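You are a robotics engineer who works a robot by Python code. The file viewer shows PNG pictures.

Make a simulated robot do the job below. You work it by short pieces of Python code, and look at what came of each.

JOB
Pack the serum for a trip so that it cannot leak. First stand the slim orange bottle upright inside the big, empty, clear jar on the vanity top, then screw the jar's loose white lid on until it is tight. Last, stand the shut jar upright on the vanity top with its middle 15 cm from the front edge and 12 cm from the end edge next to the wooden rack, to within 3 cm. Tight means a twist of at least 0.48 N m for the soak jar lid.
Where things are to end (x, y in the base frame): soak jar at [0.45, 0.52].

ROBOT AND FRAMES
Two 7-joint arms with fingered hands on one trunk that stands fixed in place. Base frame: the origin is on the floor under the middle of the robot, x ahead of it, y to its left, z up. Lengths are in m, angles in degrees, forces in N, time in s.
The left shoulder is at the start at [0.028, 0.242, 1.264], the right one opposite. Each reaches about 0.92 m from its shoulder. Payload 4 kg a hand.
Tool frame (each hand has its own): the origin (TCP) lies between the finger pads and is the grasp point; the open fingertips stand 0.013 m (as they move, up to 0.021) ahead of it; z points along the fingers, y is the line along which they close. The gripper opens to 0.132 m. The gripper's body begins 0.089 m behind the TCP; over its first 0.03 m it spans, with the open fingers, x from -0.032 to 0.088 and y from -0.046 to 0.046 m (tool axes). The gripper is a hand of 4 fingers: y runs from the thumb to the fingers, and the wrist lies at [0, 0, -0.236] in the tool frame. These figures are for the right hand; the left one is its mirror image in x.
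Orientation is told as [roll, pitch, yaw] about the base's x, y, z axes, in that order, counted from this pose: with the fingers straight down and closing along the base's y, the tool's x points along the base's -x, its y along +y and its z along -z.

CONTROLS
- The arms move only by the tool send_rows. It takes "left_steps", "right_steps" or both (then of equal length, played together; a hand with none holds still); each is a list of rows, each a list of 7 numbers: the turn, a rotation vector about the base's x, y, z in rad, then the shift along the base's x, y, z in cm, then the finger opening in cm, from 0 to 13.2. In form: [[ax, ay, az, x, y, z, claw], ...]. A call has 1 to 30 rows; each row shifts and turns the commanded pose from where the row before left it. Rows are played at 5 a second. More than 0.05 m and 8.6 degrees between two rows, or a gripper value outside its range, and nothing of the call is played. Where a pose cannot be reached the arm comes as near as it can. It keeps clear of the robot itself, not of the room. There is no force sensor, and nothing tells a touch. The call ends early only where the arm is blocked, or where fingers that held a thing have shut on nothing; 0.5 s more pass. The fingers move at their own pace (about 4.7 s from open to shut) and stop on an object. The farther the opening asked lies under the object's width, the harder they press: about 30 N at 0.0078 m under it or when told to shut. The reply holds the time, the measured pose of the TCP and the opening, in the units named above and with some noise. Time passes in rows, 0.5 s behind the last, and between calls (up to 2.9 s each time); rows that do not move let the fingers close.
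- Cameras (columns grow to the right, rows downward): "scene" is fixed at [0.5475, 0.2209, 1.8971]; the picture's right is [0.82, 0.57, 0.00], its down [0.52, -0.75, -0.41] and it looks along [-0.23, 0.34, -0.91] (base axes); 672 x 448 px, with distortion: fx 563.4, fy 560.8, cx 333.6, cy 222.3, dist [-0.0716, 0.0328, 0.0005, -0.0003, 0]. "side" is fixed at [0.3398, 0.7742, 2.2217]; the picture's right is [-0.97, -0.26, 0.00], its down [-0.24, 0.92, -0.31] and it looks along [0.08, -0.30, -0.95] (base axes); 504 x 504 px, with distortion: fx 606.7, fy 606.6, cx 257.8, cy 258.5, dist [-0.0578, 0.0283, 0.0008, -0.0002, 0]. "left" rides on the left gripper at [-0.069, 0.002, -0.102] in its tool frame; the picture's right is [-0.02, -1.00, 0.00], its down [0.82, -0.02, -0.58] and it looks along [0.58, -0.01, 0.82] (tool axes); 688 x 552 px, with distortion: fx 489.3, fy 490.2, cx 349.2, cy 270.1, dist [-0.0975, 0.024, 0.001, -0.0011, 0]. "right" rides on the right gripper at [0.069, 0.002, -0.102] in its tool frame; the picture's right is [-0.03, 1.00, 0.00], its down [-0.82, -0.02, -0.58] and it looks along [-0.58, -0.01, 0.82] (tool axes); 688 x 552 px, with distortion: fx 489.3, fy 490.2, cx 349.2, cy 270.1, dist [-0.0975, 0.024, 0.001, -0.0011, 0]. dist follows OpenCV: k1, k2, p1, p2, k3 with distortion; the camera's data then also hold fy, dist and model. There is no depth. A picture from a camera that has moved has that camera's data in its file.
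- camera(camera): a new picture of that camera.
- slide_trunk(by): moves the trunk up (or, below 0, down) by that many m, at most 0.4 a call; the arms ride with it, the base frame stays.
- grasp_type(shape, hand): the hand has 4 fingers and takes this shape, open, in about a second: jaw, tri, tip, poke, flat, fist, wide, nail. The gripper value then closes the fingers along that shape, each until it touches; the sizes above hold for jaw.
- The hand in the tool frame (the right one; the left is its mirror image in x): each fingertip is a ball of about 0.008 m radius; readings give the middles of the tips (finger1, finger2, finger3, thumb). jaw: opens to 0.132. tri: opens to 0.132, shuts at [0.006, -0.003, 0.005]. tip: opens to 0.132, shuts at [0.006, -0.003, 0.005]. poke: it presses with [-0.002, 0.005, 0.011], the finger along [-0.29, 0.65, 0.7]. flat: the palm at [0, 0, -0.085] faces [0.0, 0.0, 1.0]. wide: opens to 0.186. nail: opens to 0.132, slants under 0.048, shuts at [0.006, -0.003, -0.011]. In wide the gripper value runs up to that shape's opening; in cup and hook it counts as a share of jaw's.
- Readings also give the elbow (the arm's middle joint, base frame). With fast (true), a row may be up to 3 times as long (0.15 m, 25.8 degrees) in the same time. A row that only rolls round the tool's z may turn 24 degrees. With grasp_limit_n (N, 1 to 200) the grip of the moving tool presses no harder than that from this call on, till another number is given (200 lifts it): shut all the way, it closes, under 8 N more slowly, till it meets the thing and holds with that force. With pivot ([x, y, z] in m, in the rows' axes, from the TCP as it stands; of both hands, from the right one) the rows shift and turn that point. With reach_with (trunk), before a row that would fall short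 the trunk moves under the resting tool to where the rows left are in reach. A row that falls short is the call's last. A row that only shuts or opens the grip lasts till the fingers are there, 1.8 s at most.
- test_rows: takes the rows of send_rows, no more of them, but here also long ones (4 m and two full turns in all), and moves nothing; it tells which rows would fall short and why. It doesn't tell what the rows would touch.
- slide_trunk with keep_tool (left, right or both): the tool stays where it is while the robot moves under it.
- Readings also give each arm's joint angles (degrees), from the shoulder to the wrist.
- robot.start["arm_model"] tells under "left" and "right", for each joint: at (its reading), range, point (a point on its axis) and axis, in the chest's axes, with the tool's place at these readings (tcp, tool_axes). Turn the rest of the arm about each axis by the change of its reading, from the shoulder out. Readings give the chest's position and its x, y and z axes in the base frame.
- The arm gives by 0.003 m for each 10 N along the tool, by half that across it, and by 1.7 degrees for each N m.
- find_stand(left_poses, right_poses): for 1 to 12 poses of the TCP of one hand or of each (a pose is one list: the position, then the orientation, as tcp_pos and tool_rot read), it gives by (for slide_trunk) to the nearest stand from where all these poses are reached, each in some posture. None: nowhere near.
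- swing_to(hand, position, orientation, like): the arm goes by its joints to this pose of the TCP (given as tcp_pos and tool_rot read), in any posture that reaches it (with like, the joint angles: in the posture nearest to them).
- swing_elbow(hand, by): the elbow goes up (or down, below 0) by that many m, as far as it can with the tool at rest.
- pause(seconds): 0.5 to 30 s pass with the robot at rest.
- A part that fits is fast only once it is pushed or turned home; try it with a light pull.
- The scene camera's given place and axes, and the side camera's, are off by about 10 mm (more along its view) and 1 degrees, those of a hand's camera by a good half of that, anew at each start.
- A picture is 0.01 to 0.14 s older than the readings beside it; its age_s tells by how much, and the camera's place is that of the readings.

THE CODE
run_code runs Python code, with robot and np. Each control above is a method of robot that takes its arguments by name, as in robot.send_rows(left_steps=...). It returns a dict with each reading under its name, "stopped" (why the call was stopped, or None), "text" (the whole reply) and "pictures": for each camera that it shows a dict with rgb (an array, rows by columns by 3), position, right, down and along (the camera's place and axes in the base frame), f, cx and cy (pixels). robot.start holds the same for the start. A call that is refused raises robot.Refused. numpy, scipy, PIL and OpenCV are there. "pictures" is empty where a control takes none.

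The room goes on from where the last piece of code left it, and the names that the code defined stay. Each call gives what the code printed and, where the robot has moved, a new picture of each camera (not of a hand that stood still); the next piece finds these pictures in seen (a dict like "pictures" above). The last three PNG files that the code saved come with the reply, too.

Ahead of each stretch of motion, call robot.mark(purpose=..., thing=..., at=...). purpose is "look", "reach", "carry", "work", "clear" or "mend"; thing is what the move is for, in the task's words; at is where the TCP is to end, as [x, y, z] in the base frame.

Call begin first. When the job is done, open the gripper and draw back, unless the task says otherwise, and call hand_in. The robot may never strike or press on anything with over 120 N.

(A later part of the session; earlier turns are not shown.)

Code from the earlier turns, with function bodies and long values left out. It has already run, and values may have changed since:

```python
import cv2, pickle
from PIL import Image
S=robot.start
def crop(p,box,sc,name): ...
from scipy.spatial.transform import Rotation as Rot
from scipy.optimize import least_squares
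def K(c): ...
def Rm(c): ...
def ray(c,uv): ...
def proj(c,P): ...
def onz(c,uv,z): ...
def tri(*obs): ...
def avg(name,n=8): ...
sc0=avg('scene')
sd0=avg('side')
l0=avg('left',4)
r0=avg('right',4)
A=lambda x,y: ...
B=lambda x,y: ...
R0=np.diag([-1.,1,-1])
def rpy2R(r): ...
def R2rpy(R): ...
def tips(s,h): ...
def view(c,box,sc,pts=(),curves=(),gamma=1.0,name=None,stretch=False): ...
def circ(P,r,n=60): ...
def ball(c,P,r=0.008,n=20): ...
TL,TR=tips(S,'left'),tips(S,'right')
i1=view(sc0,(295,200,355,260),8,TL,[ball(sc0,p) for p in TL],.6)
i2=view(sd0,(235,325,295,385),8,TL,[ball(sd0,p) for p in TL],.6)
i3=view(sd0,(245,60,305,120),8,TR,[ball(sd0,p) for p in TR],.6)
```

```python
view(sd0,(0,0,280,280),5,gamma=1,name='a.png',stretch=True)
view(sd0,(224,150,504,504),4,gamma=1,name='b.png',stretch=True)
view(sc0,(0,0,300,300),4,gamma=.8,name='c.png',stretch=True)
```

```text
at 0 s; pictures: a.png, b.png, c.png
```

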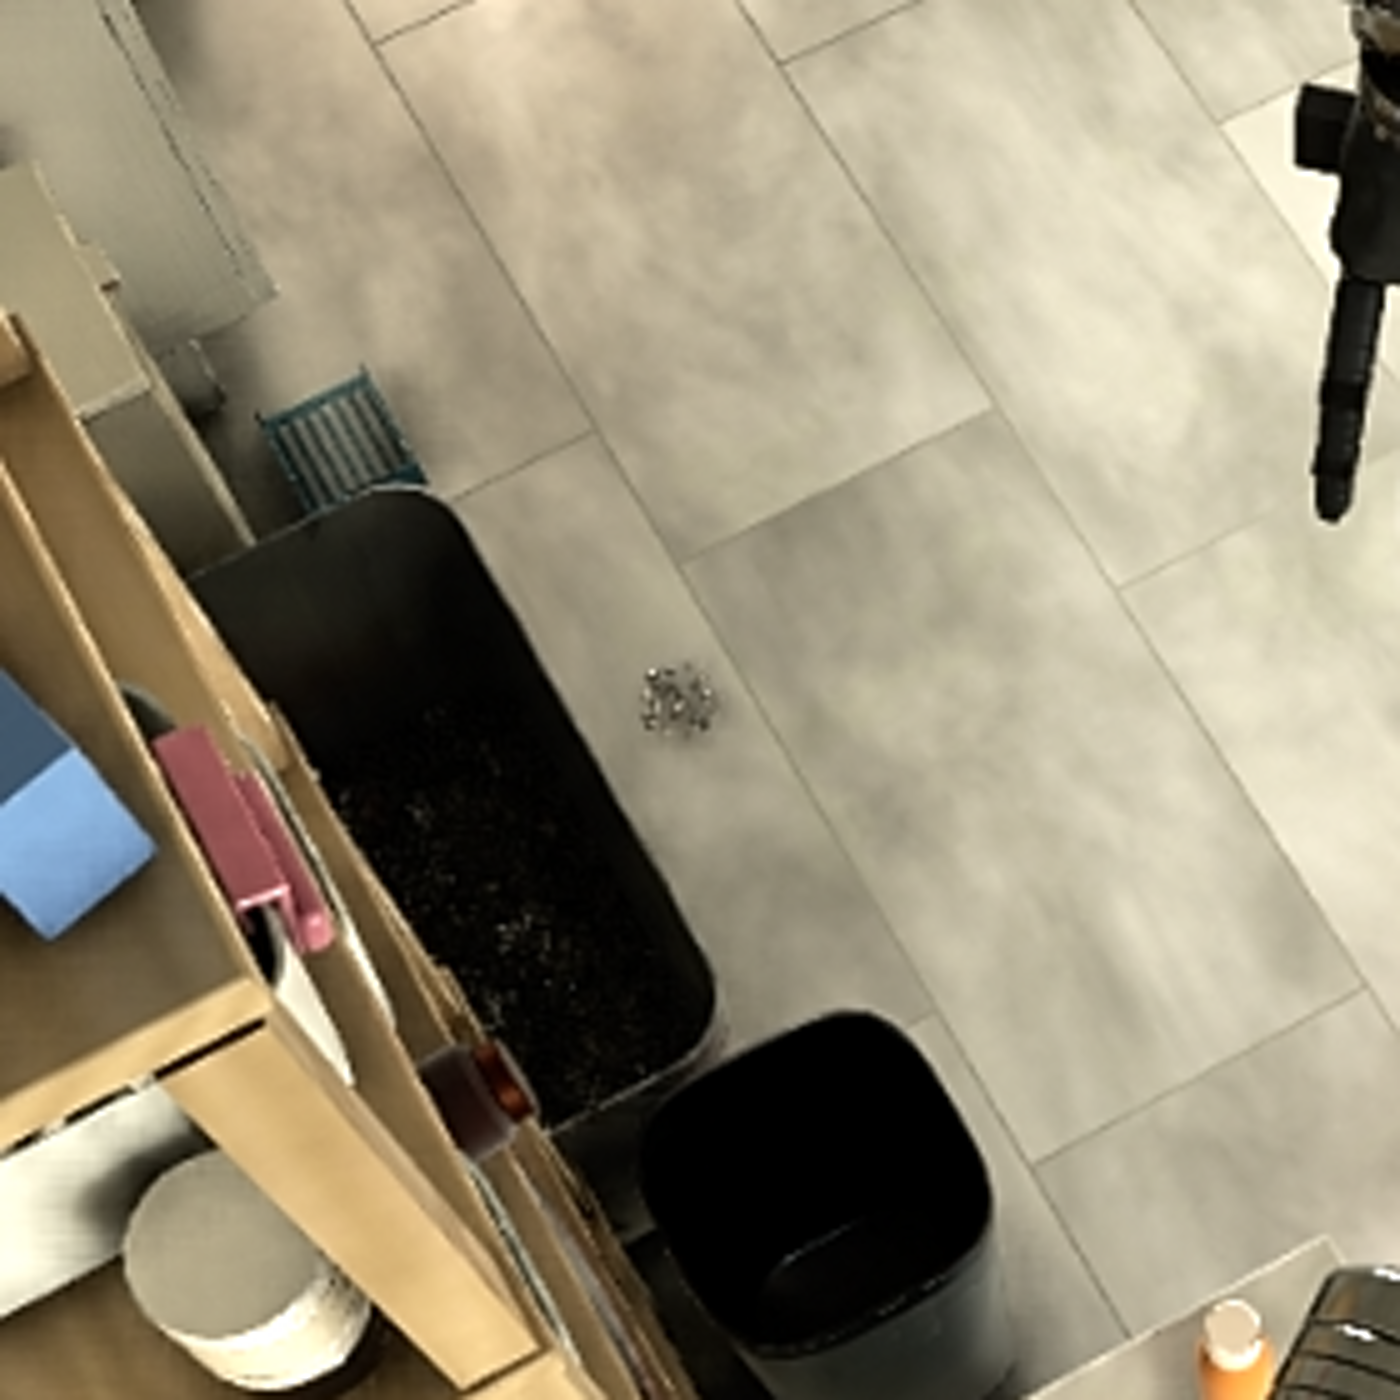

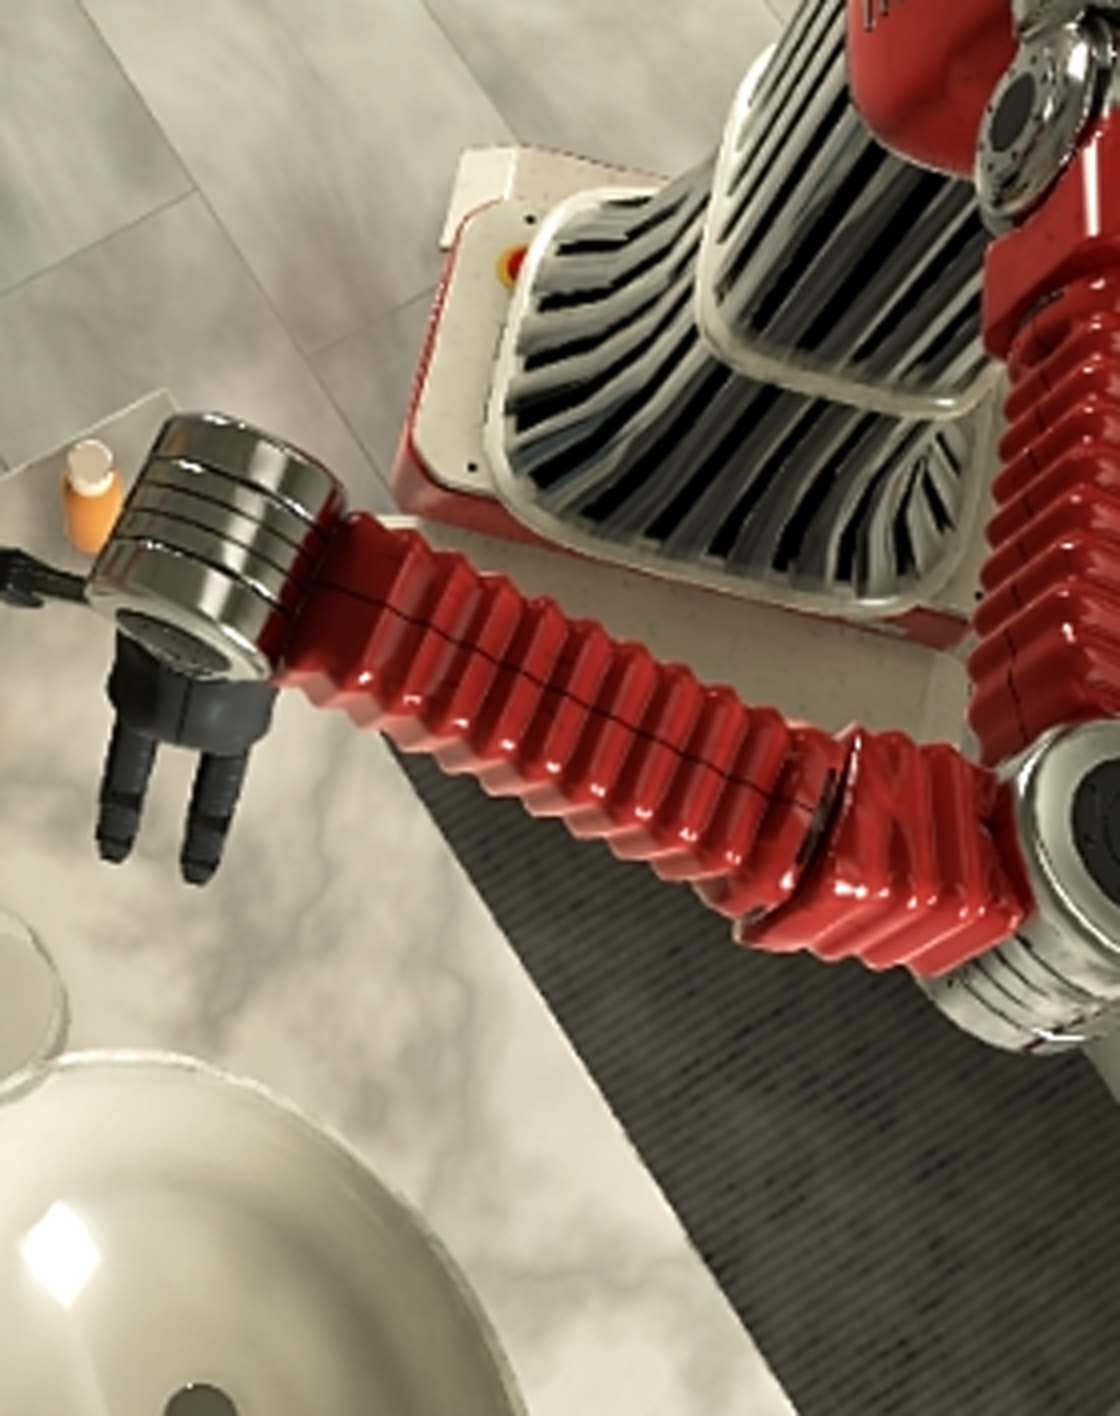

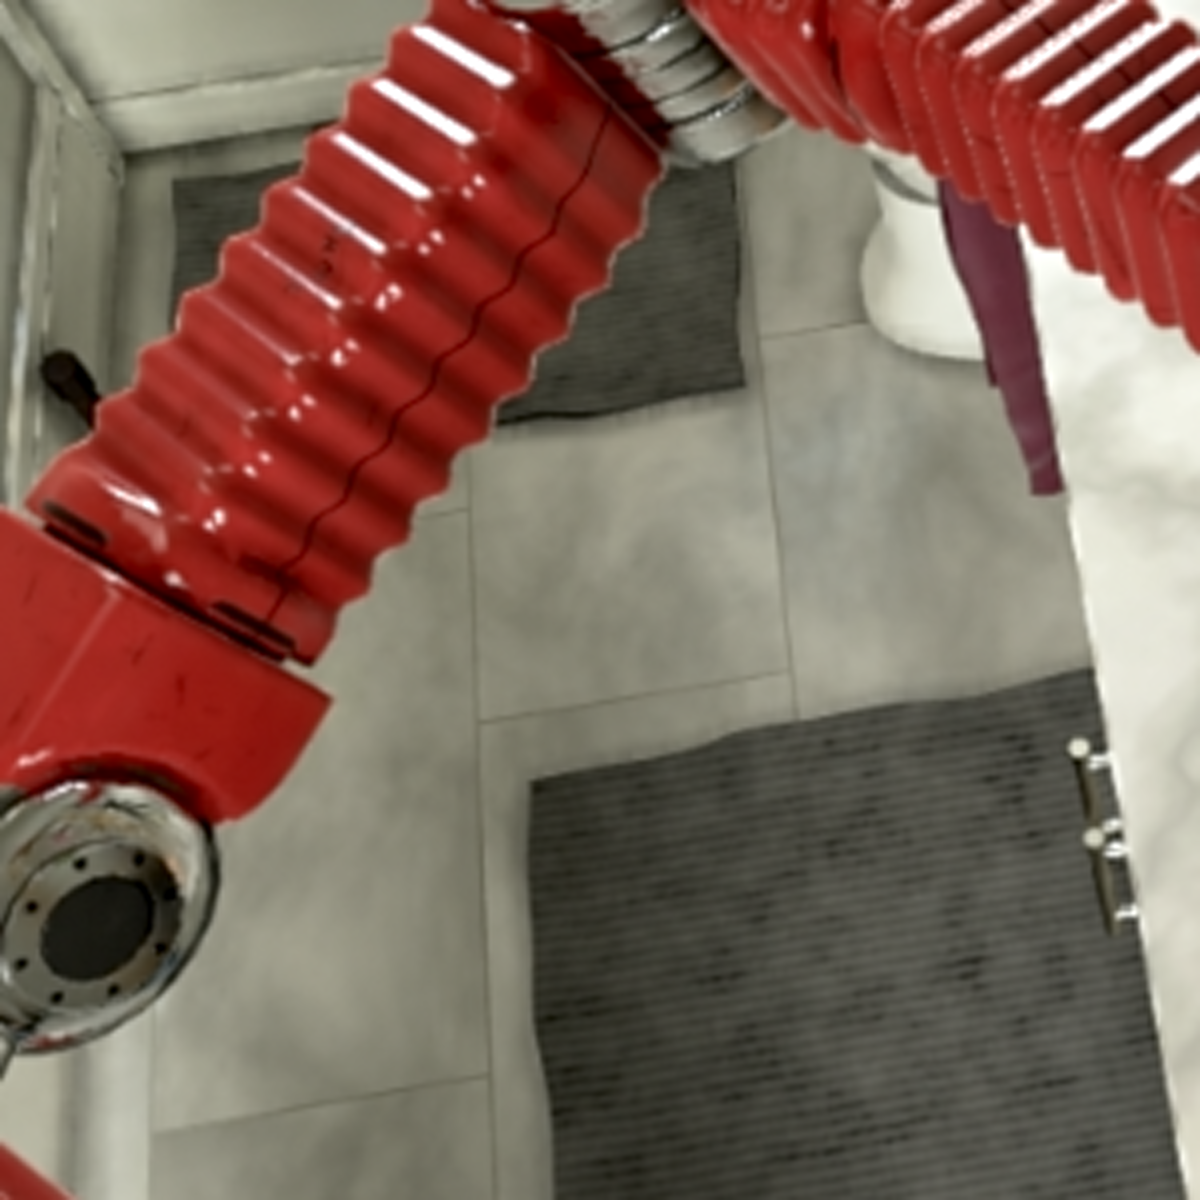

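```python
def U(x,y,sc,ox=0,oy=0): return np.array([ox+(x+.5)/sc-.5,oy+(y+.5)/sc-.5])
V={'sc0':('scene',sc0),'sd0':('side',sd0),'l0':('left',l0),'r0':('right',r0)}
CAM=['scene','side','left','right']
OFF={k:np.zeros(6) for k in CAM}
def fix(c,name,off=None):
    o=OFF[name] if off is None else off
    M=Rm(c); d=dict(c); d['position']=c['position']+o[:3]@M
    M2=Rot.from_rotvec(o[3:]).as_matrix().T@M
    d['right'],d['down'],d['along']=M2; return d
PT={} # name: dict(obs=[(view,uv,sig)], z=None|float|'top', known=(P,sig))
for i,(a,b) in enumerate([((595,431),(378,537)),((682,568),(427,472)),((995,408),(254,352)),((1118,592),(326,244)),((1033,1165),(704,171)),((940,1012),(628,259)),((781,64),(131,523)),((1222,123),(11,292))]):
    PT['t%d'%i]=dict(obs=[('sd0',U(*a,5),.5),('r0',U(*b,2),.7)],z=0.)
for i,(a,b) in enumerate([((472,467),(1127,134)),((530,218),(1342,152)),((979,595),(1035,495)),((200,1418),(120,191))]):
    PT['s%d'%i]=dict(obs=[('sd0',U(*a,4,224,150),.5 if i<3 else 1),('l0',U(*b,2),.5 if i<3 else 1)])
for i,(a,b,z) in enumerate([((531,781),(651,609),.008),((479,723),(637,646),0.),((489,1076),(803,530),0.),((469,509),(544,717),0.),((173,180),(501,902),.008)]):
    PT['m%d'%i]=dict(obs=[('sc0',U(*a,4),.6),('l0',U(*b,2),.7)],z=z)
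for n,a,b,z,s in [('corner',A(86,964),B(778,136),'top',.5),('lid',A(632,710),B(341,524),None,.5),('cap',A(248,745),B(682,226),None,.5),('tube1',A(846,370),B(191,995),None,.5),('tube2',A(898,343),B(137,1048),None,.5),('stain',A(482,610),B(518,582),'top',1.5)]:
    PT[n]=dict(obs=[('sc0',a,s),('sd0',b,s)],z=z)
def vt(s,h,i):
    t=np.array(s[h+'_fingertips'][i]); t[1]+=np.sign(t[1])*.002
    return np.array(s[h+'_tcp_pos'])+rpy2R(s[h+'_tool_rot'])@t
PT['f0']=dict(obs=[('sc0',U(147,216,8,295,200),1)],known=(vt(S,'left',2),.003))
PT['f1']=dict(obs=[('sc0',U(323,323,8,295,200),1)],known=(vt(S,'left',3),.003))
PT['f2']=dict(obs=[('sd0',U(142,291,8,235,325),1)],known=(vt(S,'left',0),.003))
PT['f3']=dict(obs=[('sd0',U(307,335,8,235,325),1)],known=(vt(S,'left',1),.003))
PT['f4']=dict(obs=[('sd0',U(173,324,8,245,60),1)],known=(vt(S,'right',1),.003))
PT['f5']=dict(obs=[('sd0',U(317,358,8,245,60),1)],known=(vt(S,'right',0),.003))
from scipy.ndimage import map_coordinates, gaussian_filter
def gray(c): return (c['f32'] if 'f32' in c else c['rgb'].astype(np.float32)).mean(2)
def edgepts(c,p,q,n=8,w=4):
    g=gaussian_filter(gray(c),.7);p=np.array(p,float);q=np.array(q,float);d=(q-p)/np.linalg.norm(q-p);nn=np.array([-d[1],d[0]]);out=[]
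    s=np.arange(-w,w,.1)
    for t in np.linspace(0,1,n):
        m=p+(q-p)*t
        pr=np.mean([map_coordinates(g,(m+k*d+s[:,None]*nn).T[::-1],order=3,mode='nearest') for k in range(-3,4)],0)
        out.append(m+nn*s[np.argmax(abs(np.gradient(pr)))])
    return np.array(out)
LN=[('sc0','front',edgepts(sc0,U(1096,690,4),A(82,940))),('sd0','front',edgepts(sd0,U(400,765,4,224,150),U(785,1400,4,224,150))),('l0','front',edgepts(l0,U(935,250,2),U(585,535,2),5)),('l0','front',edgepts(l0,U(402,685,2),U(300,768,2),3))]
def fproj(c,M,P):
    Q=M@(P-c['position']);x,y=Q[0]/Q[2],Q[1]/Q[2];k1,k2,p1,p2,_=c['dist'];r=x*x+y*y;f=1+k1*r+k2*r*r
    return np.array([c['f']*(x*f+2*p1*x*y+p2*(r+2*x*x))+c['cx'],c['fy']*(y*f+p1*(r+2*y*y)+2*p2*x*y)+c['cy']])
G=dict(top=.89,fa=np.radians(44),fd=.54,ea=np.radians(-46),ed=.07)
CI={} # circles: name: dict(p=[x,y,z,r], obs=[(view,uvs,sig)], z=..., axis=other)
def BA(verbose=True):
    names=list(PT);cn=list(CI);vn=[v for v in V if V[v][0] in('left','right')]
    x0=[OFF[k] for k in CAM]+[np.array(list(G.values()))]
    for n in names:
        p=PT[n]
        if 'P' not in p:
            p['P']=p['known'][0] if 'known' in p else tri(*[(fix(V[v][1],V[v][0]),uv) for v,uv,s in p['obs']])[0]
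        x0.append(p['P'])
    x0+= [np.array(CI[n]['p'],float) for n in cn]+[np.zeros(6*len(vn))]
    x0=np.concatenate(x0);o1=24+len(G);o2=o1+3*len(names);o3=o2+4*len(cn)
    def cams(x):
        C={}
        for v,(k,c) in V.items():
            i=CAM.index(k);o=x[6*i:6*i+6].copy()
            if v in vn: j=o3+6*vn.index(v);o+=x[j:j+6]
            C[v]=fix(c,k,o)
        return C
    def f(x,det=False):
        r=[];D={}
        for i,k in enumerate(CAM):
            s=np.array([.008,.008,.015,.012,.012,.012])*(1 if i<2 else .6); r.append(x[6*i:6*i+6]/s)
        r.append(x[o3:]/np.tile([.0004]*3+[.001]*3,len(vn)))
        g=dict(zip(G,x[24:o1]));C=cams(x);Ms={v:np.array([c['right'],c['down'],c['along']]) for v,c in C.items()}
        for i,n in enumerate(names):
            p=PT[n];P=x[o1+3*i:o1+3*i+3];D[n]=[]
            for v,uv,s in p['obs']:
                e=fproj(C[v],Ms[v],P)-uv;r.append(e/s);D[n].append(np.round(e,1))
            if p.get('z') is not None: r.append([(P[2]-(g['top'] if p['z']=='top' else p['z']))/(.0003 if p['z']=='top' else .002)])
            if 'known' in p: r.append((P-p['known'][0])/p['known'][1])
        for v,w,uv in LN:
            Q=onz(C[v],uv,g['top']);a,d=(g['fa'],g['fd']) if w=='front' else (g['ea'],g['ed'])
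            e=(Q[:,0]*np.cos(a)+Q[:,1]*np.sin(a)-d)/np.linalg.norm(Q-C[v]['position'],axis=1)*C[v]['f'];r.append(e/1.);D[v+w]=np.round(e,1)
        for i,n in enumerate(cn):
            q=x[o2+4*i:o2+4*i+4];ci=CI[n]
            for v,uv,s in ci['obs']:
                Q=onz(C[v],uv,q[2]);e=(np.linalg.norm(Q[:,:2]-q[:2],axis=1)-q[3])/np.linalg.norm(Q-C[v]['position'],axis=1)*C[v]['f'];r.append(e/s);D[n+v]=np.round(e,1)
            if ci.get('z')=='top': r.append([(q[2]-g['top'])/.001])
            if ci.get('axis'): j=o2+4*cn.index(ci['axis']);r.append((q[:2]-x[j:j+2])/.0005)
        return D if det else np.concatenate(r)
    s=least_squares(f,x0,loss='soft_l1',f_scale=1.5,x_scale=.01);x=s.x
    sd=np.sqrt(np.diag(np.linalg.pinv(s.jac.T@s.jac)))
    for i,k in enumerate(CAM): OFF[k]=x[6*i:6*i+6];print(k,OFF[k],sd[6*i:6*i+6])
    G.update(zip(list(G),x[24:o1]));print({k:round(float(v),4) for k,v in G.items()},sd[24:o1],'cost',s.cost)
    D=f(x,True)
    for i,n in enumerate(names):
        PT[n]['P']=x[o1+3*i:o1+3*i+3]
        if verbose and not n.startswith('_'): print(n,PT[n]['P'],sd[o1+3*i:o1+3*i+3],*D[n])
    for i,n in enumerate(cn): CI[n]['p']=x[o2+4*i:o2+4*i+4];print(n,CI[n]['p'],sd[o2+4*i:o2+4*i+4])
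    if verbose:
        for k in D:
            if k not in PT: print(k,D[k])
    global CV; CV=cams(x)
BA()
```

```text
scene [ 0.0036 -0.0048  0.0061  0.0071  0.005   0.0057] [0.0043 0.0045 0.0058 0.0049 0.0049 0.0051]
side [ 0.0034 -0.0008 -0.0042 -0.0072  0.0035 -0.0002] [0.0052 0.0051 0.0066 0.0042 0.0044 0.0041]
left [-0.0006  0.002   0.0122 -0.0062 -0.0015 -0.0067] [0.0037 0.0035 0.0056 0.0046 0.0042 0.0047]
right [-0.0019  0.0004  0.0082 -0.0018 -0.0078 -0.0011] [0.0044 0.0044 0.0059 0.0046 0.0053 0.0042]
{'top': 0.904, 'fa': 0.7831, 'fd': 0.5403, 'ea': -0.6851, 'ed': 0.3768} [0.0054 0.0048 0.0022 0.     0.    ] cost 8.246635459303114
t0 [ 1.2826 -0.5022  0.0005] [0.0083 0.0087 0.002 ] [-0.4  0.3] [-0.6 -0.4]
t1 [ 1.1663 -0.3969 -0.0002] [0.0076 0.0079 0.002 ] [ 0.1 -0.1] [0.2 0.1]
t2 [ 0.9574 -0.613  -0.0001] [0.0073 0.0083 0.002 ] [ 0.1 -0.1] [0.1 0.1]
t3 [ 0.8062 -0.4688 -0.0002] [0.0067 0.0074 0.002 ] [ 0.3 -0.3] [0.4 0.2]
t4 [0.7306 0.0395 0.    ] [0.0061 0.0061 0.002 ] [0.2 0.2] [-0.1  0.4]
t5 [ 0.8412 -0.0654  0.0003] [0.0064 0.0064 0.002 ] [-0.4  0. ] [-0.2 -0.5]
t6 [ 1.2463 -0.9091 -0.0001] [0.0089 0.0106 0.002 ] [ 0.1 -0. ] [0.1 0.1]
t7 [ 0.8483 -0.9469 -0.    ] [0.0078 0.01   0.002 ] [-0.   0.1] [-0.1  0.1]
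s0 [0.2063 0.1133 0.231 ] [0.0058 0.0106 0.0267] [-0.1 -0.2] [-0.1  0. ]
s1 [ 0.2063 -0.1217  0.2399] [0.0055 0.0128 0.023 ] [0. 0.] [ 0. -0.]
s2 [-0.2352  0.117   0.2399] [0.0093 0.0079 0.0184] [0.  0.1] [ 0.1 -0. ]
s3 [0.2663 0.8796 0.7385] [0.004  0.0045 0.0111] [-0.4  0.1] [0.1 0.1]
m0 [-0.6318  0.6162  0.008 ] [0.0097 0.0066 0.002 ] [-0.   0.2] [-0.2  0.1]
m1 [-0.7231  0.6387 -0.0002] [0.0104 0.007  0.002 ] [ 0.3 -0.2] [0.4 0.2]
m2 [-0.4654  0.374   0.0001] [0.0086 0.0061 0.002 ] [-0.2 -0.2] [ 0.  -0.4]
m3 [-0.9051  0.8147 -0.    ] [0.0121 0.0078 0.002 ] [0.  0.1] [-0.1  0.1]
m4 [-1.4858  0.9498  0.0081] [0.0181 0.0101 0.002 ] [-0.1  0.1] [-0.2 -0.1]
corner [0.4303 0.3358 0.904 ] [0.002  0.0022 0.0054] [ 0. -0.] [ 0. -0.]
lid [0.5697 0.5624 0.9125] [0.0023 0.0023 0.0061] [-0. -0.] [-0.  0.]
cap [0.4494 0.4262 1.0314] [0.0017 0.0018 0.005 ] [0. 0.] [ 0. -0.]
tube1 [0.5737 0.7715 0.9024] [0.0028 0.0031 0.0069] [-0. -0.] [-0.1 -0. ]
tube2 [0.5886 0.7981 0.9037] [0.0029 0.0033 0.0071] [0.1 0. ] [0.1 0. ]
stain [0.489 0.567 0.904] [0.003  0.0031 0.0054] [-0.5  0.3] [-0.4  0.5]
f0 [0.3435 0.4808 1.1773] [0.002  0.0022 0.0029] [-0.1  0. ]
f1 [0.3801 0.4814 1.1768] [0.0019 0.0022 0.0029] [-0.1 -0.1]
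f2 [0.3796 0.6331 1.1782] [0.002  0.0021 0.003 ] [0.1 0. ]
f3 [0.3431 0.6328 1.1765] [0.002  0.0022 0.003 ] [-0.  -0.1]
f4 [0.487  0.1263 1.1738] [0.0022 0.0025 0.0028] [0.1 0.1]
f5 [0.4506 0.1262 1.1736] [0.0022 0.0025 0.0028] [-0.2  0. ]
sc0front [-0.3 -0.  -0.1 -0.1 -0.1  0.   0.   0.2]
sd0front [ 0.2  0.2  0.1 -0.   0.1  0.   0.  -0.1]
l0front [0.  0.1 0. ]
at 0 s; pictures: none, as the robot has not moved
```

```python
sc,sd=CV['sc0'],CV['sd0']
i1=view(sc,(330,312,372,360),16,stretch=True);i2=view(sd,(226,250,268,298),16,stretch=True)
Image.fromarray(np.hstack([i1,i2])).save('a.png')
i1=view(sc,(412,284,482,354),10,stretch=True);i2=view(sd,(143,290,213,360),10,stretch=20)
Image.fromarray(np.hstack([i1,i2])).save('b.png')
J=lambda l:np.array([U(x,y,10,380,150) for x,y in l]);Jb=lambda l:np.array([U(x,y,12,175,360) for x,y in l])
CI['jtop']=dict(p=[.44,.70,1.03,.045],obs=[('sc0',J([(500,198),(600,207),(700,258),(770,335),(797,440),(660,620),(560,640),(450,622),(340,535),(300,450)]),1.),('sd0',Jb([(480,183),(330,232),(230,345),(190,480),(222,615),(620,222),(320,715),(450,785)]),1.)])
CI['jbot']=dict(p=[.44,.70,.9,.045],obs=[('sc0',J([(185,720),(215,830),(300,910),(440,950),(560,922),(640,855)]),1.),('sd0',Jb([(800,540),(785,640),(680,765),(560,805)]),1.)],z='top',axis='jtop')
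BA(False)
```

```text
scene [ 0.0027 -0.0049  0.005   0.0069  0.0062  0.0056] [0.004  0.0044 0.0055 0.0046 0.0046 0.0048]
side [ 0.0056 -0.0001 -0.0039 -0.0067  0.0015  0.0005] [0.0051 0.0048 0.0066 0.0039 0.0043 0.0041]
left [-0.0005  0.0022  0.0108 -0.0052 -0.0018 -0.0065] [0.0037 0.0035 0.0055 0.0043 0.0041 0.0046]
right [-0.0019  0.0007  0.0088 -0.0032 -0.0081 -0.001 ] [0.0045 0.0044 0.006  0.0046 0.0052 0.0042]
{'top': 0.9042, 'fa': 0.7824, 'fd': 0.5407, 'ea': -0.6704, 'ed': 0.365} [0.0052 0.0047 0.0021 0.     0.    ] cost 13.529380943931876
jtop [0.4377 0.7036 1.035  0.0445] [0.0022 0.0025 0.005  0.0006]
jbot [0.4375 0.7037 0.9043 0.0477] [0.0022 0.0025 0.0053 0.0011]
at 0 s; pictures: a.png, b.png
```

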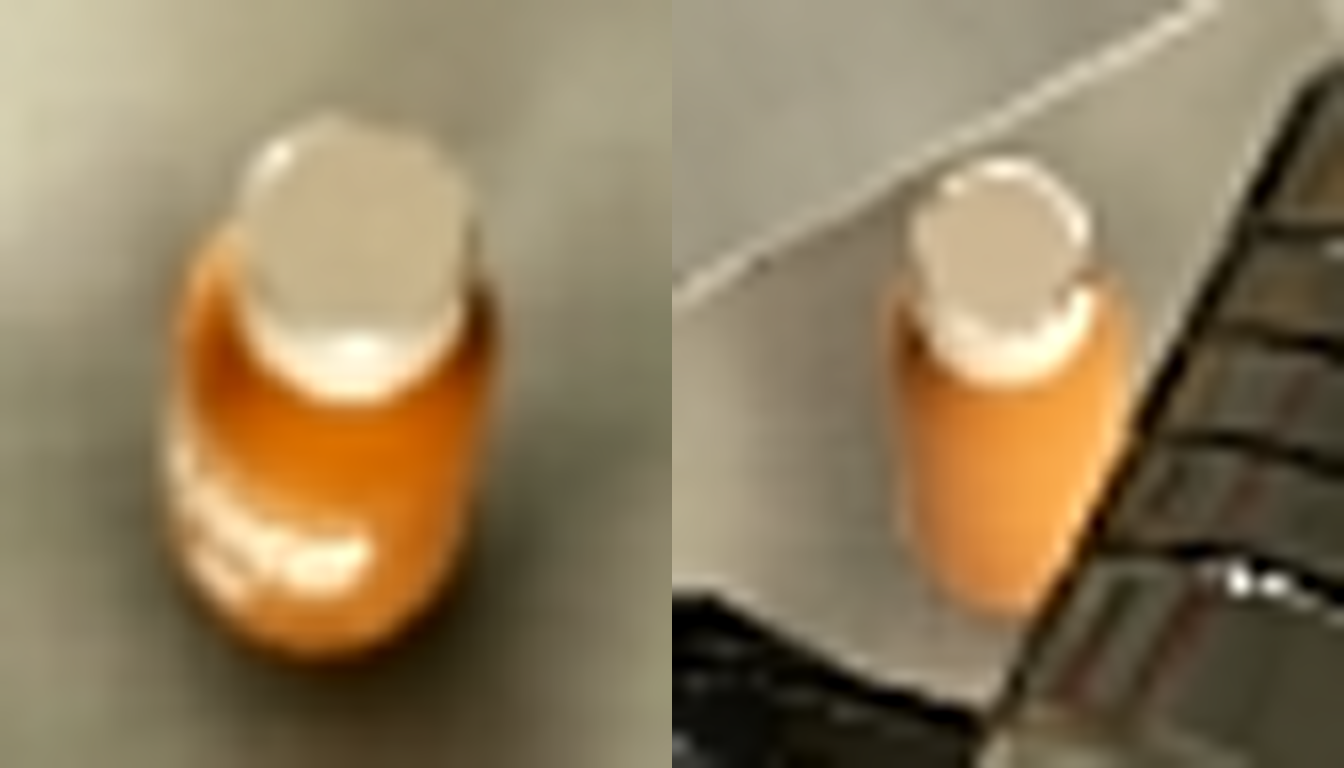

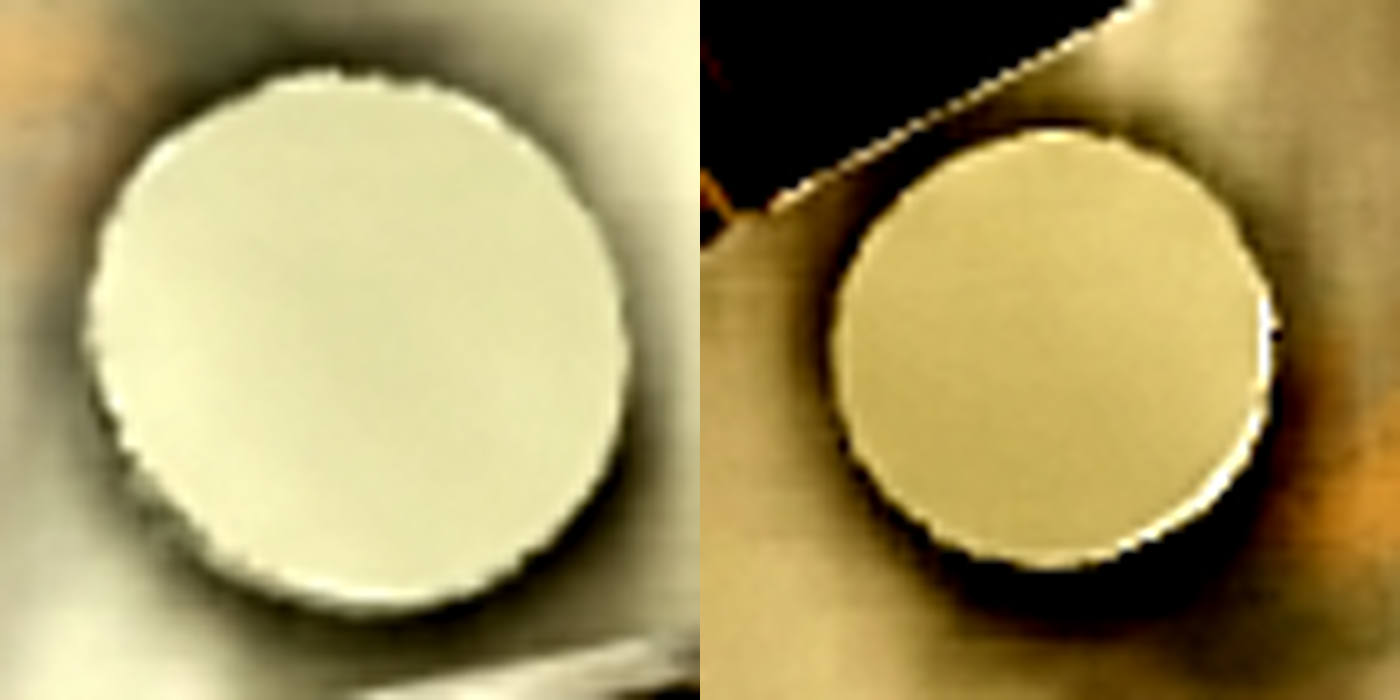

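```python
Ba=lambda l:np.array([U(x,y,16,330,312) for x,y in l]);Bb=lambda l:np.array([U(x-672,y,16,226,250) for x,y in l])
La=lambda l:np.array([U(x,y,10,412,284) for x,y in l]);Lb=lambda l:np.array([U(x-700,y,10,143,290) for x,y in l])
del PT['cap'],PT['lid']
CI['cap']=dict(p=[.449,.426,1.02,.011],obs=[('sc0',Ba([(350,117),(270,145),(238,220),(440,150),(474,225),(355,338)]),.5),('sd0',Bb([(1003,155),(912,235),(1092,235),(940,178),(1065,180),(1008,330)]),.5)])
CI['capb']=dict(p=[.449,.426,1.0,.011],obs=[('sc0',Ba([(350,405),(270,365),(430,365),(240,290),(466,300)]),.5),('sd0',Bb([(1010,388),(945,355),(1070,360),(1095,300)]),.5)],axis='cap')
CI['bbot']=dict(p=[.449,.426,.9,.016],obs=[('sc0',Ba([(320,662),(220,615),(420,615),(170,520),(465,520)]),.5),('sd0',Bb([(1005,618),(940,585),(905,520)]),.5)],axis='cap',z='top')
CI['lid']=dict(p=[.57,.56,.92,.047],obs=[('sc0',La([(340,70),(160,148),(88,320),(490,115),(590,230),(628,350),(570,520),(380,606),(200,538)]),.6),('sd0',Lb([(1055,128),(900,195),(833,345),(885,490),(1045,570),(1200,520),(1274,335),(1210,190)]),.6)])
G['ea']=np.radians(-45);G['ed']=.07
LN+=[('sd0','end',edgepts(sd0,B(210,445),B(430,322),4,2))]
BA(True)
def T(hand,pos,R):
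    return list(map(float,pos))+list(map(float,R2rpy(R)))
def Rside(az,tilt,flip=False):
    a,t=np.radians([az,tilt]);z=np.array([np.cos(a)*np.cos(t),np.sin(a)*np.cos(t),-np.sin(t)]);y=np.array([np.sin(a),-np.cos(a),0])
    if flip:y=-y
    return np.c_[np.cross(y,z),y,z]
for W in [(.43,.43),(.44,.46),(.45,.52)]:
  for az,tilt in [(60,0),(60,15),(60,25),(75,15),(75,25)]:
    r=robot.find_stand(right_poses=[T('right',[*W,.96],Rside(az,tilt))]);print(W,az,tilt,r['text'])
```

```text
scene [ 0.0016 -0.0054  0.004   0.0065  0.007   0.0062] [0.0034 0.004  0.0053 0.0042 0.0038 0.0045]
side [ 0.0051 -0.0004 -0.0037 -0.007   0.0017  0.0002] [0.0046 0.0044 0.0065 0.0035 0.0039 0.004 ]
left [-0.0006  0.0022  0.011  -0.005  -0.0019 -0.0058] [0.0037 0.0035 0.0054 0.0039 0.0039 0.0045]
right [-0.0019  0.0007  0.0089 -0.0031 -0.0076 -0.0011] [0.0044 0.0044 0.0059 0.0044 0.005  0.0042]
{'top': 0.9034, 'fa': 0.7815, 'fd': 0.5402, 'ea': -0.7804, 'ed': 0.0738} [0.0051 0.0046 0.002  0.0275 0.0215] cost 18.060139842734067
t0 [ 1.2856 -0.5022  0.0005] [0.0078 0.0078 0.002 ] [-0.4  0.3] [-0.6 -0.4]
t1 [ 1.1692 -0.3968 -0.0002] [0.0071 0.007  0.002 ] [ 0.1 -0.1] [0.2 0.1]
t2 [ 0.9601 -0.6128 -0.0001] [0.0068 0.0073 0.002 ] [ 0.1 -0.1] [0.1 0.1]
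t3 [ 0.8088 -0.4685 -0.0002] [0.0063 0.0065 0.002 ] [ 0.3 -0.3] [0.4 0.2]
t4 [ 0.7331  0.0398 -0.    ] [0.0055 0.0053 0.002 ] [0.3 0.1] [-0.1  0.4]
t5 [ 0.8437 -0.0651  0.0003] [0.0058 0.0056 0.002 ] [-0.4  0. ] [-0.2 -0.5]
t6 [ 1.2492 -0.9092 -0.0001] [0.0084 0.0094 0.002 ] [ 0.1 -0. ] [0.1 0.1]
t7 [ 0.8509 -0.9465 -0.    ] [0.0074 0.0088 0.002 ] [-0.   0.1] [-0.1  0.1]
s0 [0.209  0.1162 0.2385] [0.0054 0.0098 0.0249] [-0.1 -0.2] [-0.1  0. ]
s1 [ 0.2087 -0.1178  0.2468] [0.0052 0.0118 0.0213] [0.  0.1] [ 0. -0.]
s2 [-0.2315  0.1191  0.244 ] [0.0088 0.0071 0.0168] [0.  0.1] [ 0.1 -0. ]
s3 [0.2677 0.8797 0.7391] [0.0039 0.0043 0.0108] [-0.5  0.1] [0.1 0.2]
m0 [-0.6295  0.617   0.008 ] [0.008  0.0061 0.002 ] [-0.   0.2] [-0.2  0.1]
m1 [-0.7208  0.6396 -0.0002] [0.0086 0.0064 0.002 ] [ 0.3 -0.2] [0.4 0.2]
m2 [-0.4635  0.3746  0.0001] [0.007  0.0055 0.002 ] [-0.2 -0.2] [ 0.  -0.4]
m3 [-0.9023  0.8157 -0.    ] [0.01   0.0072 0.002 ] [-0.   0.1] [-0.1  0.1]
m4 [-1.4817  0.9511  0.0081] [0.015  0.0095 0.002 ] [-0.1  0.1] [-0.2 -0.1]
corner [0.4307 0.3355 0.9034] [0.0019 0.0021 0.0051] [ 0.2 -0.1] [ 0.2 -0.2]
tube1 [0.5747 0.7716 0.9025] [0.0026 0.003  0.0064] [-0.1 -0. ] [-0.2 -0. ]
tube2 [0.5896 0.7983 0.9038] [0.0028 0.0031 0.0065] [-0. -0.] [-0. -0.]
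stain [0.4896 0.567  0.9034] [0.0029 0.003  0.0051] [-0.4  0.3] [-0.4  0.5]
f0 [0.3432 0.4806 1.1773] [0.0019 0.0022 0.0029] [-0.  0.]
f1 [0.3798 0.4812 1.1768] [0.0019 0.0022 0.0029] [-0.  -0.1]
f2 [0.3797 0.6332 1.1782] [0.002  0.0021 0.003 ] [ 0.1 -0. ]
f3 [0.3433 0.6328 1.1765] [0.002  0.0021 0.003 ] [ 0.  -0.1]
f4 [0.4872 0.1264 1.1738] [0.0022 0.0025 0.0028] [0.1 0.1]
f5 [0.4508 0.1264 1.1735] [0.0021 0.0025 0.0028] [-0.1  0. ]
jtop [0.4377 0.7037 1.0348 0.0445] [0.0021 0.0024 0.0049 0.0006]
jbot [0.4375 0.7037 0.9035 0.0476] [0.0021 0.0024 0.0051 0.001 ]
cap [0.4496 0.426  1.0317 0.0115] [0.0016 0.0016 0.0046 0.0003]
capb [0.4497 0.4262 1.0052 0.0113] [0.0016 0.0017 0.0054 0.0005]
bbot [0.4496 0.426  0.9035 0.0161] [0.0017 0.0017 0.0051 0.0005]
lid [0.57   0.5622 0.9127 0.0488] [0.0021 0.002  0.0055 0.0005]
sc0front [-0.4 -0.1 -0.2 -0.1 -0.2 -0.1 -0.   0.1]
sd0front [ 0.5  0.3  0.2  0.1  0.2  0.   0.  -0.1]
l0front [ 0.   0.1 -0. ]
sd0end [ 0.   0.1 -0.2  0.1]
jtopsc0 [-0.7 -0.6 -0.6 -0.3 -0.2 -0.7 -0.5 -0.  -0.5 -0.8]
jtopsd0 [1.  0.6 0.4 0.8 0.7 0.7 0.1 1.9]
jbotsc0 [ 0.   0.3 -0.1 -0.4 -0.5 -0.2]
jbotsd0 [ 0.3  0.7  0.2 -0.3]
capsc0 [-0.3  0.1  0.1 -0.1 -0.  -0.2]
capsd0 [ 0.1  0.1 -0.   0.2  0.   0.2]
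capbsc0 [ 0.2 -0.2 -0.2 -0.3  0.3]
capbsd0 [ 0.2 -0.3  0.1  0.2]
bbotsc0 [ 0.2 -0.2 -0.1  0.1  0.1]
bbotsd0 [ 0.  -0.2 -0. ]
lidsc0 [ 0.4 -0.3 -0.1  0.2 -0.6 -0.1  0.   0.3 -0.3]
lidsd0 [ 0.3  0.3  0.  -0.4  0.1  0.8 -0.3 -0.2]
code7:20: UserWarning: Gimbal lock detected. Setting third angle to zero since it is not possible to uniquely determine all angles.
  r=robot.find_stand(right_poses=[T('right',[*W,.96],Rside(az,tilt))]);print(W,az,tilt,r['text'])
(0.43, 0.43) 60 0 by: -0.2
(0.43, 0.43) 60 15 by: -0.2
(0.43, 0.43) 60 25 by: None
(0.43, 0.43) 75 15 by: -0.2
(0.43, 0.43) 75 25 by: -0.2
(0.44, 0.46) 60 0 by: None
(0.44, 0.46) 60 15 by: None
(0.44, 0.46) 60 25 by: None
(0.44, 0.46) 75 15 by: None
(0.44, 0.46) 75 25 by: None
(0.45, 0.52) 60 0 by: None
(0.45, 0.52) 60 15 by: None
(0.45, 0.52) 60 25 by: None
(0.45, 0.52) 75 15 by: None
(0.45, 0.52) 75 25 by: None
at 0 s; pictures: scene, side
```

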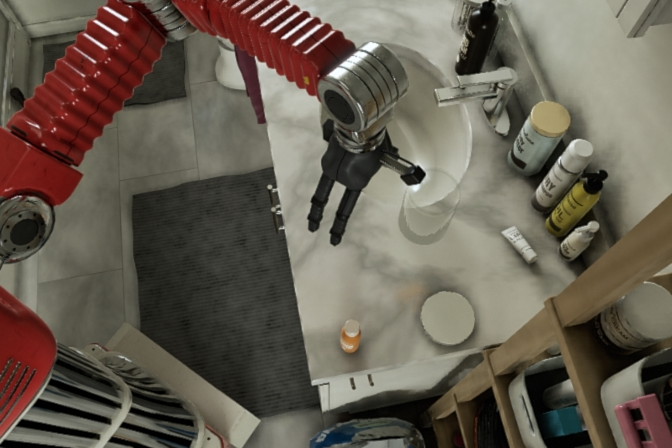

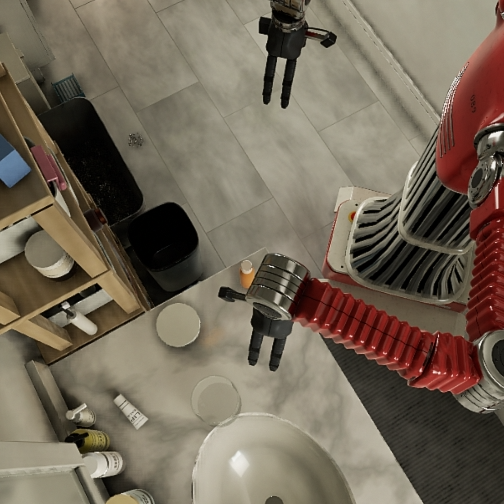

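```python
import warnings;warnings.filterwarnings('ignore')
AM=S['arm_model']
def chest(s): return np.array(s['chest position']),np.array(s['chest axes']).T
def fk(h,q,ch):
    m=AM[h];R=np.eye(3);t=np.zeros(3);pts=[]
    for i in range(7):
        p=np.array(m['point'][i]);a=np.array(m['axis'][i]);a=a/np.linalg.norm(a)
        pts.append(R@p+t)
        Ri=Rot.from_rotvec(a*np.radians(q[i]-m['at'][i])).as_matrix()
        t=t+R@(p-Ri@p);R=R@Ri
    c,C=ch
    return c+C@(R@np.array(m['tcp'])+t),C@R@np.array(m['tool_axes']).T,c+np.array(pts)@C.T
def ik(h,P,R,ch,q0,w=1e-4):
    rg=np.array(AM[h]['range']);q0=np.clip(q0,rg[:,0]+1.1,rg[:,1]-1.1)
    def f(q):
        p,r,_=fk(h,q,ch);return np.r_[p-P,.2*Rot.from_matrix(r@R.T).as_rotvec(),w*np.radians(q-q0)]
    s=least_squares(f,q0,bounds=(rg[:,0]+1,rg[:,1]-1));return s.x,np.linalg.norm(s.fun[:6])
ch=chest(S)
for h in('left','right'): print(fk(h,S[h+'_joint angles'],ch)[0],S[h+'_tcp_pos'])
for dz in(-.1,-.15,-.2,-.25):
  c2=(ch[0]+[0,0,dz],ch[1])
  for az,tilt in[(60,0),(70,0),(80,0),(70,10),(70,20)]:
    q,e=ik('right',np.array([.43,.425,.955]),Rside(az,tilt),c2,[70,-20,-70,50,80,0,0]);print(dz,az,tilt,np.round(q),round(e,4),fk('right',q,c2)[2][[3,5]].ravel())
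r_=CV['r0'];sc,sd=CV['sc0'],CV['sd0']
print('rack far corner',onz(r_,U(1168,172,2),.1),onz(r_,U(843,447,2),.1))
print(tri((sc,U(1093,600,2)),(sd,U(560,1352,5))),tri((sc,U(968,702,2)),(sd,B(180,458))))
```

```text
[0.3599 0.5567 1.1843] [0.3613, 0.5569, 1.1821]
[0.4678 0.0516 1.1806] [0.4689, 0.0503, 1.1787]
-0.1 60 0 [ 53. -17. -88.  74. 145.  30.  -5.] 0.0 [ 0.2858 -0.1065  0.9612  0.3119  0.2203  0.955 ]
-0.1 70 0 [ 61. -15. -92.  72. 139.  19.  11.] 0.0 [ 0.3134 -0.121   0.991   0.3492  0.2029  0.955 ]
-0.1 80 0 [ 55. -15. -81.  67. 108.  -2.  33.] 0.0 [ 0.2988 -0.1227  0.968   0.3889  0.1923  0.955 ]
-0.1 70 10 [ 38. -21. -62.  75.  24. -29.  90.] 0.0 [ 0.2291 -0.0876  0.9158  0.3504  0.2063  0.996 ]
-0.1 70 20 [ 47. -22. -66.  75.  26. -40.  99.] 0.0 [ 0.2622 -0.086   0.9478  0.354   0.2163  1.0358]
-0.15 60 0 [ 61. -17. -89.  79. 155.  35.  -7.] 0.0 [ 0.3113 -0.1075  0.9477  0.3119  0.2203  0.955 ]
-0.15 70 0 [ 70. -15. -95.  77. 150.  23.  10.] 0.0 [ 0.3379 -0.1231  0.988   0.3492  0.2029  0.955 ]
-0.15 80 0 [ 43. -20. -60.  72.  64. -22.  56.] 0.0 [ 0.2523 -0.0964  0.8808  0.3889  0.1923  0.955 ]
-0.15 70 10 [ 44. -21. -63.  79.  23. -34.  98.] 0.0 [ 0.254  -0.0879  0.8879  0.3504  0.2063  0.996 ]
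-0.15 70 20 [ 54. -21. -66.  78.  28. -44. 105.] 0.0 [ 0.2879 -0.0865  0.9289  0.354   0.2163  1.0358]
-0.2 60 0 [ 77. -18. -95.  82. 163.  41.   4.] 0.0 [ 0.3437 -0.1054  0.9759  0.3118  0.2203  0.955 ]
-0.2 70 0 [ 43. -22. -61.  80.  21. -26.  98.] 0.0 [ 0.2506 -0.0862  0.8357  0.3491  0.2029  0.9549]
-0.2 80 0 [ 46. -21. -58.  76.  55. -26.  67.] 0.0 [ 0.2655 -0.0918  0.8473  0.3889  0.1923  0.955 ]
-0.2 70 10 [ 51. -21. -63.  81.  24. -38. 105.] 0.0 [ 0.2808 -0.0877  0.8684  0.3504  0.2063  0.996 ]
-0.2 70 20 [ 63. -21. -68.  79.  32. -47. 112.] 0.0 [ 0.3141 -0.0882  0.9208  0.354   0.2163  1.0358]
-0.25 60 0 [ 55. -22. -70.  84.  -5. -39. 136.] 0.0 [ 0.2877 -0.0826  0.8319  0.3118  0.2203  0.9549]
-0.25 70 0 [ 56. -19. -66.  83.  16. -29. 118.] 0.0 [ 0.2976 -0.0974  0.8339  0.3491  0.2029  0.9549]
-0.25 80 0 [ 54. -20. -60.  78.  51. -27.  81.] 0.0 [ 0.2932 -0.0951  0.8294  0.3889  0.1923  0.955 ]
-0.25 70 10 [ 60. -21. -64.  83.  26. -42. 111.] 0.0 [ 0.3055 -0.0868  0.8561  0.3504  0.2063  0.996 ]
-0.25 70 20 [ 76. -20. -71.  80.  39. -46. 121.] 0.0 [ 0.3414 -0.0952  0.9343  0.354   0.2163  1.0358]
rack far corner [0.7134 0.5946 0.1   ] [1.0842 0.2225 0.1   ]
(array([0.6565, 0.5489, 1.2141]), [array([-0.1, -0. ]), array([-0.1, -0. ])]) (array([0.654 , 0.5498, 0.8942]), [array([-0.8, -0.2]), array([-0.7, -0. ])])
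at 0 s; pictures: none, as the robot has not moved
```

```python
from scipy.interpolate import CubicSpline, PchipInterpolator
st=dict(S)
CMD={h:dict(p=np.array(S[h+'_tcp_pos']),R=rpy2R(S[h+'_tool_rot']),g=13.2) for h in('left','right')}
def show(r,hs=('left','right')):
    global st
    st={**st,**{k:v for k,v in r.items() if k!='pictures'}}
    print('t',r.get('time'),'stopped',r['stopped'],'chest',r.get('chest position'))
    for h in hs: print(h,*[r.get(h+'_'+k) for k in('tcp_pos','tool_rot','finger_gap','shape','joint angles','elbow')],'\n  tips',r.get(h+'_fingertips'))
    ex=[l for l in r['text'].split('\n') if not l.startswith(('left_','right_','time','chest','trunk'))]
    if ex: print(ex)
def ease(n): 
    t=np.arange(n+1)/n; return t*t*(3-2*t)
def bez(ctrl,s):
    from math import comb
    c=np.array(ctrl,float);n=len(c)-1;t=np.linspace(0,1,400)
    P=sum(comb(n,i)*(t**i*(1-t)**(n-i))[:,None]*c[i] for i in range(n+1))
    L=np.r_[0,np.cumsum(np.linalg.norm(np.diff(P,axis=0),axis=1))]
    if L[-1]<1e-9: return np.repeat(c[:1],len(s),0)
    return np.c_[[np.interp(s*L[-1],L,P[:,k]) for k in range(3)]].T
def plan(h,ctrl,n,rv=(0,0,0),g=None):
    c=CMD[h];s=ease(n);P=bez([c['p']]+list(ctrl),s)
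    w=np.minimum(np.minimum(np.arange(1,n+1),np.arange(n,0,-1)),2.5);w=w/w.sum()
    g=c['g'] if g is None else g
    return [[*map(float,np.radians(rv)*w[i]),*map(float,100*(P[i+1]-P[i])),float(g)] for i in range(n)]
def send(L=None,Rr=None,**kw):
    a={}
    if L is not None:a['left_steps']=L
    if Rr is not None:a['right_steps']=Rr
    r=robot.send_rows(**a,**kw)
    for h,rows in(('left',L),('right',Rr)):
        if rows is None: continue
        c=CMD[h]
        for w in rows: c['p']=c['p']+np.array(w[3:6])/100;c['R']=Rot.from_rotvec(w[:3]).as_matrix()@c['R'];c['g']=w[6]
        print(h,'cmd',c['p'],R2rpy(c['R']))
    show(r,[h for h,x in(('left',L),('right',Rr)) if x is not None]);return r
rows=plan('left',[[.4496,.426,1.17],[.4496,.426,1.10]],13,(0,0,80),4.6)
print(robot.test_rows(left_steps=rows)['text'])
robot.mark(purpose='reach',thing='slim orange bottle',at=[.4496,.426,1.022])
show(robot.grasp_type(shape='tri',hand='left'),['left'])
r=send(rows)
```

```text
every row is in reach
left fingertips at the last pose, as now bent (base frame): [[0.378, 0.456, 1.096], [0.372, 0.42, 1.096], [0.518, 0.395, 1.096], [0.524, 0.43, 1.096]]
t 0.9 stopped None chest [0.0092, 0.0007, 1.2636]
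left [0.3613, 0.5564, 1.1817] [0.0, 0.0, 0.0] 0.132 tri [14.0, 105.5, -0.7, 100.6, -72.8, 98.6, -79.9] [0.0392, 0.5813, 1.3616] 
  tips [[-0.0177, 0.0741, 0.0039], [0.018, 0.0733, 0.0055], [0.0181, -0.0744, 0.0048], [-0.018, -0.0733, 0.0051]]
left cmd [0.4496 0.426  1.1   ] [ 0.  -0.1 80. ]
t 4.7 stopped None chest [0.0092, 0.0006, 1.2636]
left [0.4476, 0.4253, 1.1016] [0.0, -0.1, 79.9] 0.0443 tri [-23.2, 130.2, 11.3, 105.1, -57.3, 65.1, 10.7] [0.1542, 0.5082, 1.4657] 
  tips [[-0.0179, 0.0312, 0.0053], [0.0183, 0.0306, 0.0053], [0.0178, -0.0308, 0.0056], [-0.0185, -0.0308, 0.0063]]
["left joints allow a turn about the tool's z of: [190.0, -170.0]"]
at 5 s; pictures: scene, left, side
```

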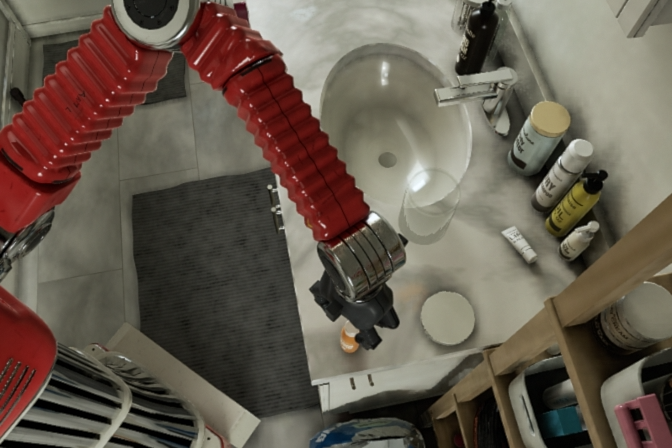

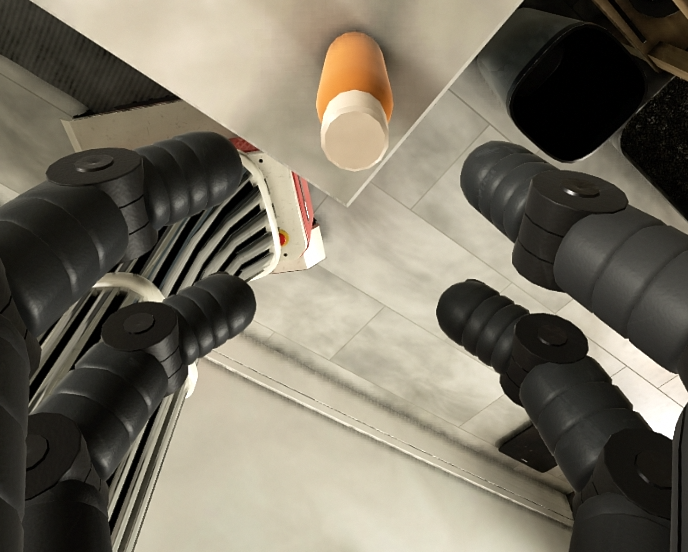

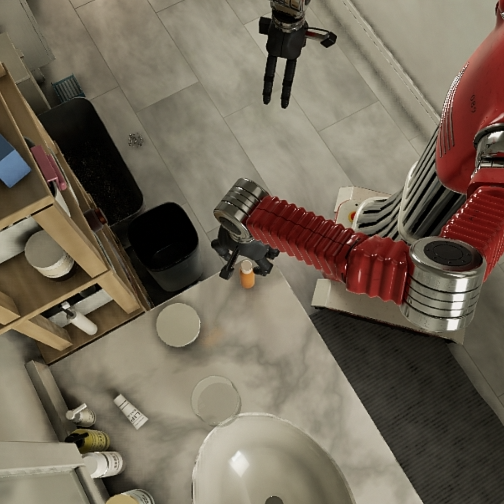

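```python
s1=dict(st)
l1=avg('left',6);sc1=avg('scene');sd1=avg('side')
V['l1']=('left',l1)
c=fix(l1,'left');TL=tips(st,'left')
view(c,(0,0,688,552),2,list(TL)+[PT[k]['P'] for k in PT],[ball(c,p) for p in TL]+[circ(CI[k]['p'][:3],CI[k]['p'][3],24) for k in('cap','capb','bbot')],.7,'a.png')
view(c,(240,0,540,290),5,name='b.png')
i1=view(sc1,(290,250,410,370),6,gamma=.7);i2=view(sd1,(200,200,320,320),6,gamma=.7)
Image.fromarray(np.hstack([i1,i2])).save('c.png')
print(l1['position'],l1['along'],r['pictures'].keys())
```

```text
[0.4584 0.4934 1.2038] [-0.0872 -0.5686 -0.8181] dict_keys([])
at 5 s; pictures: a.png, b.png, c.png
```

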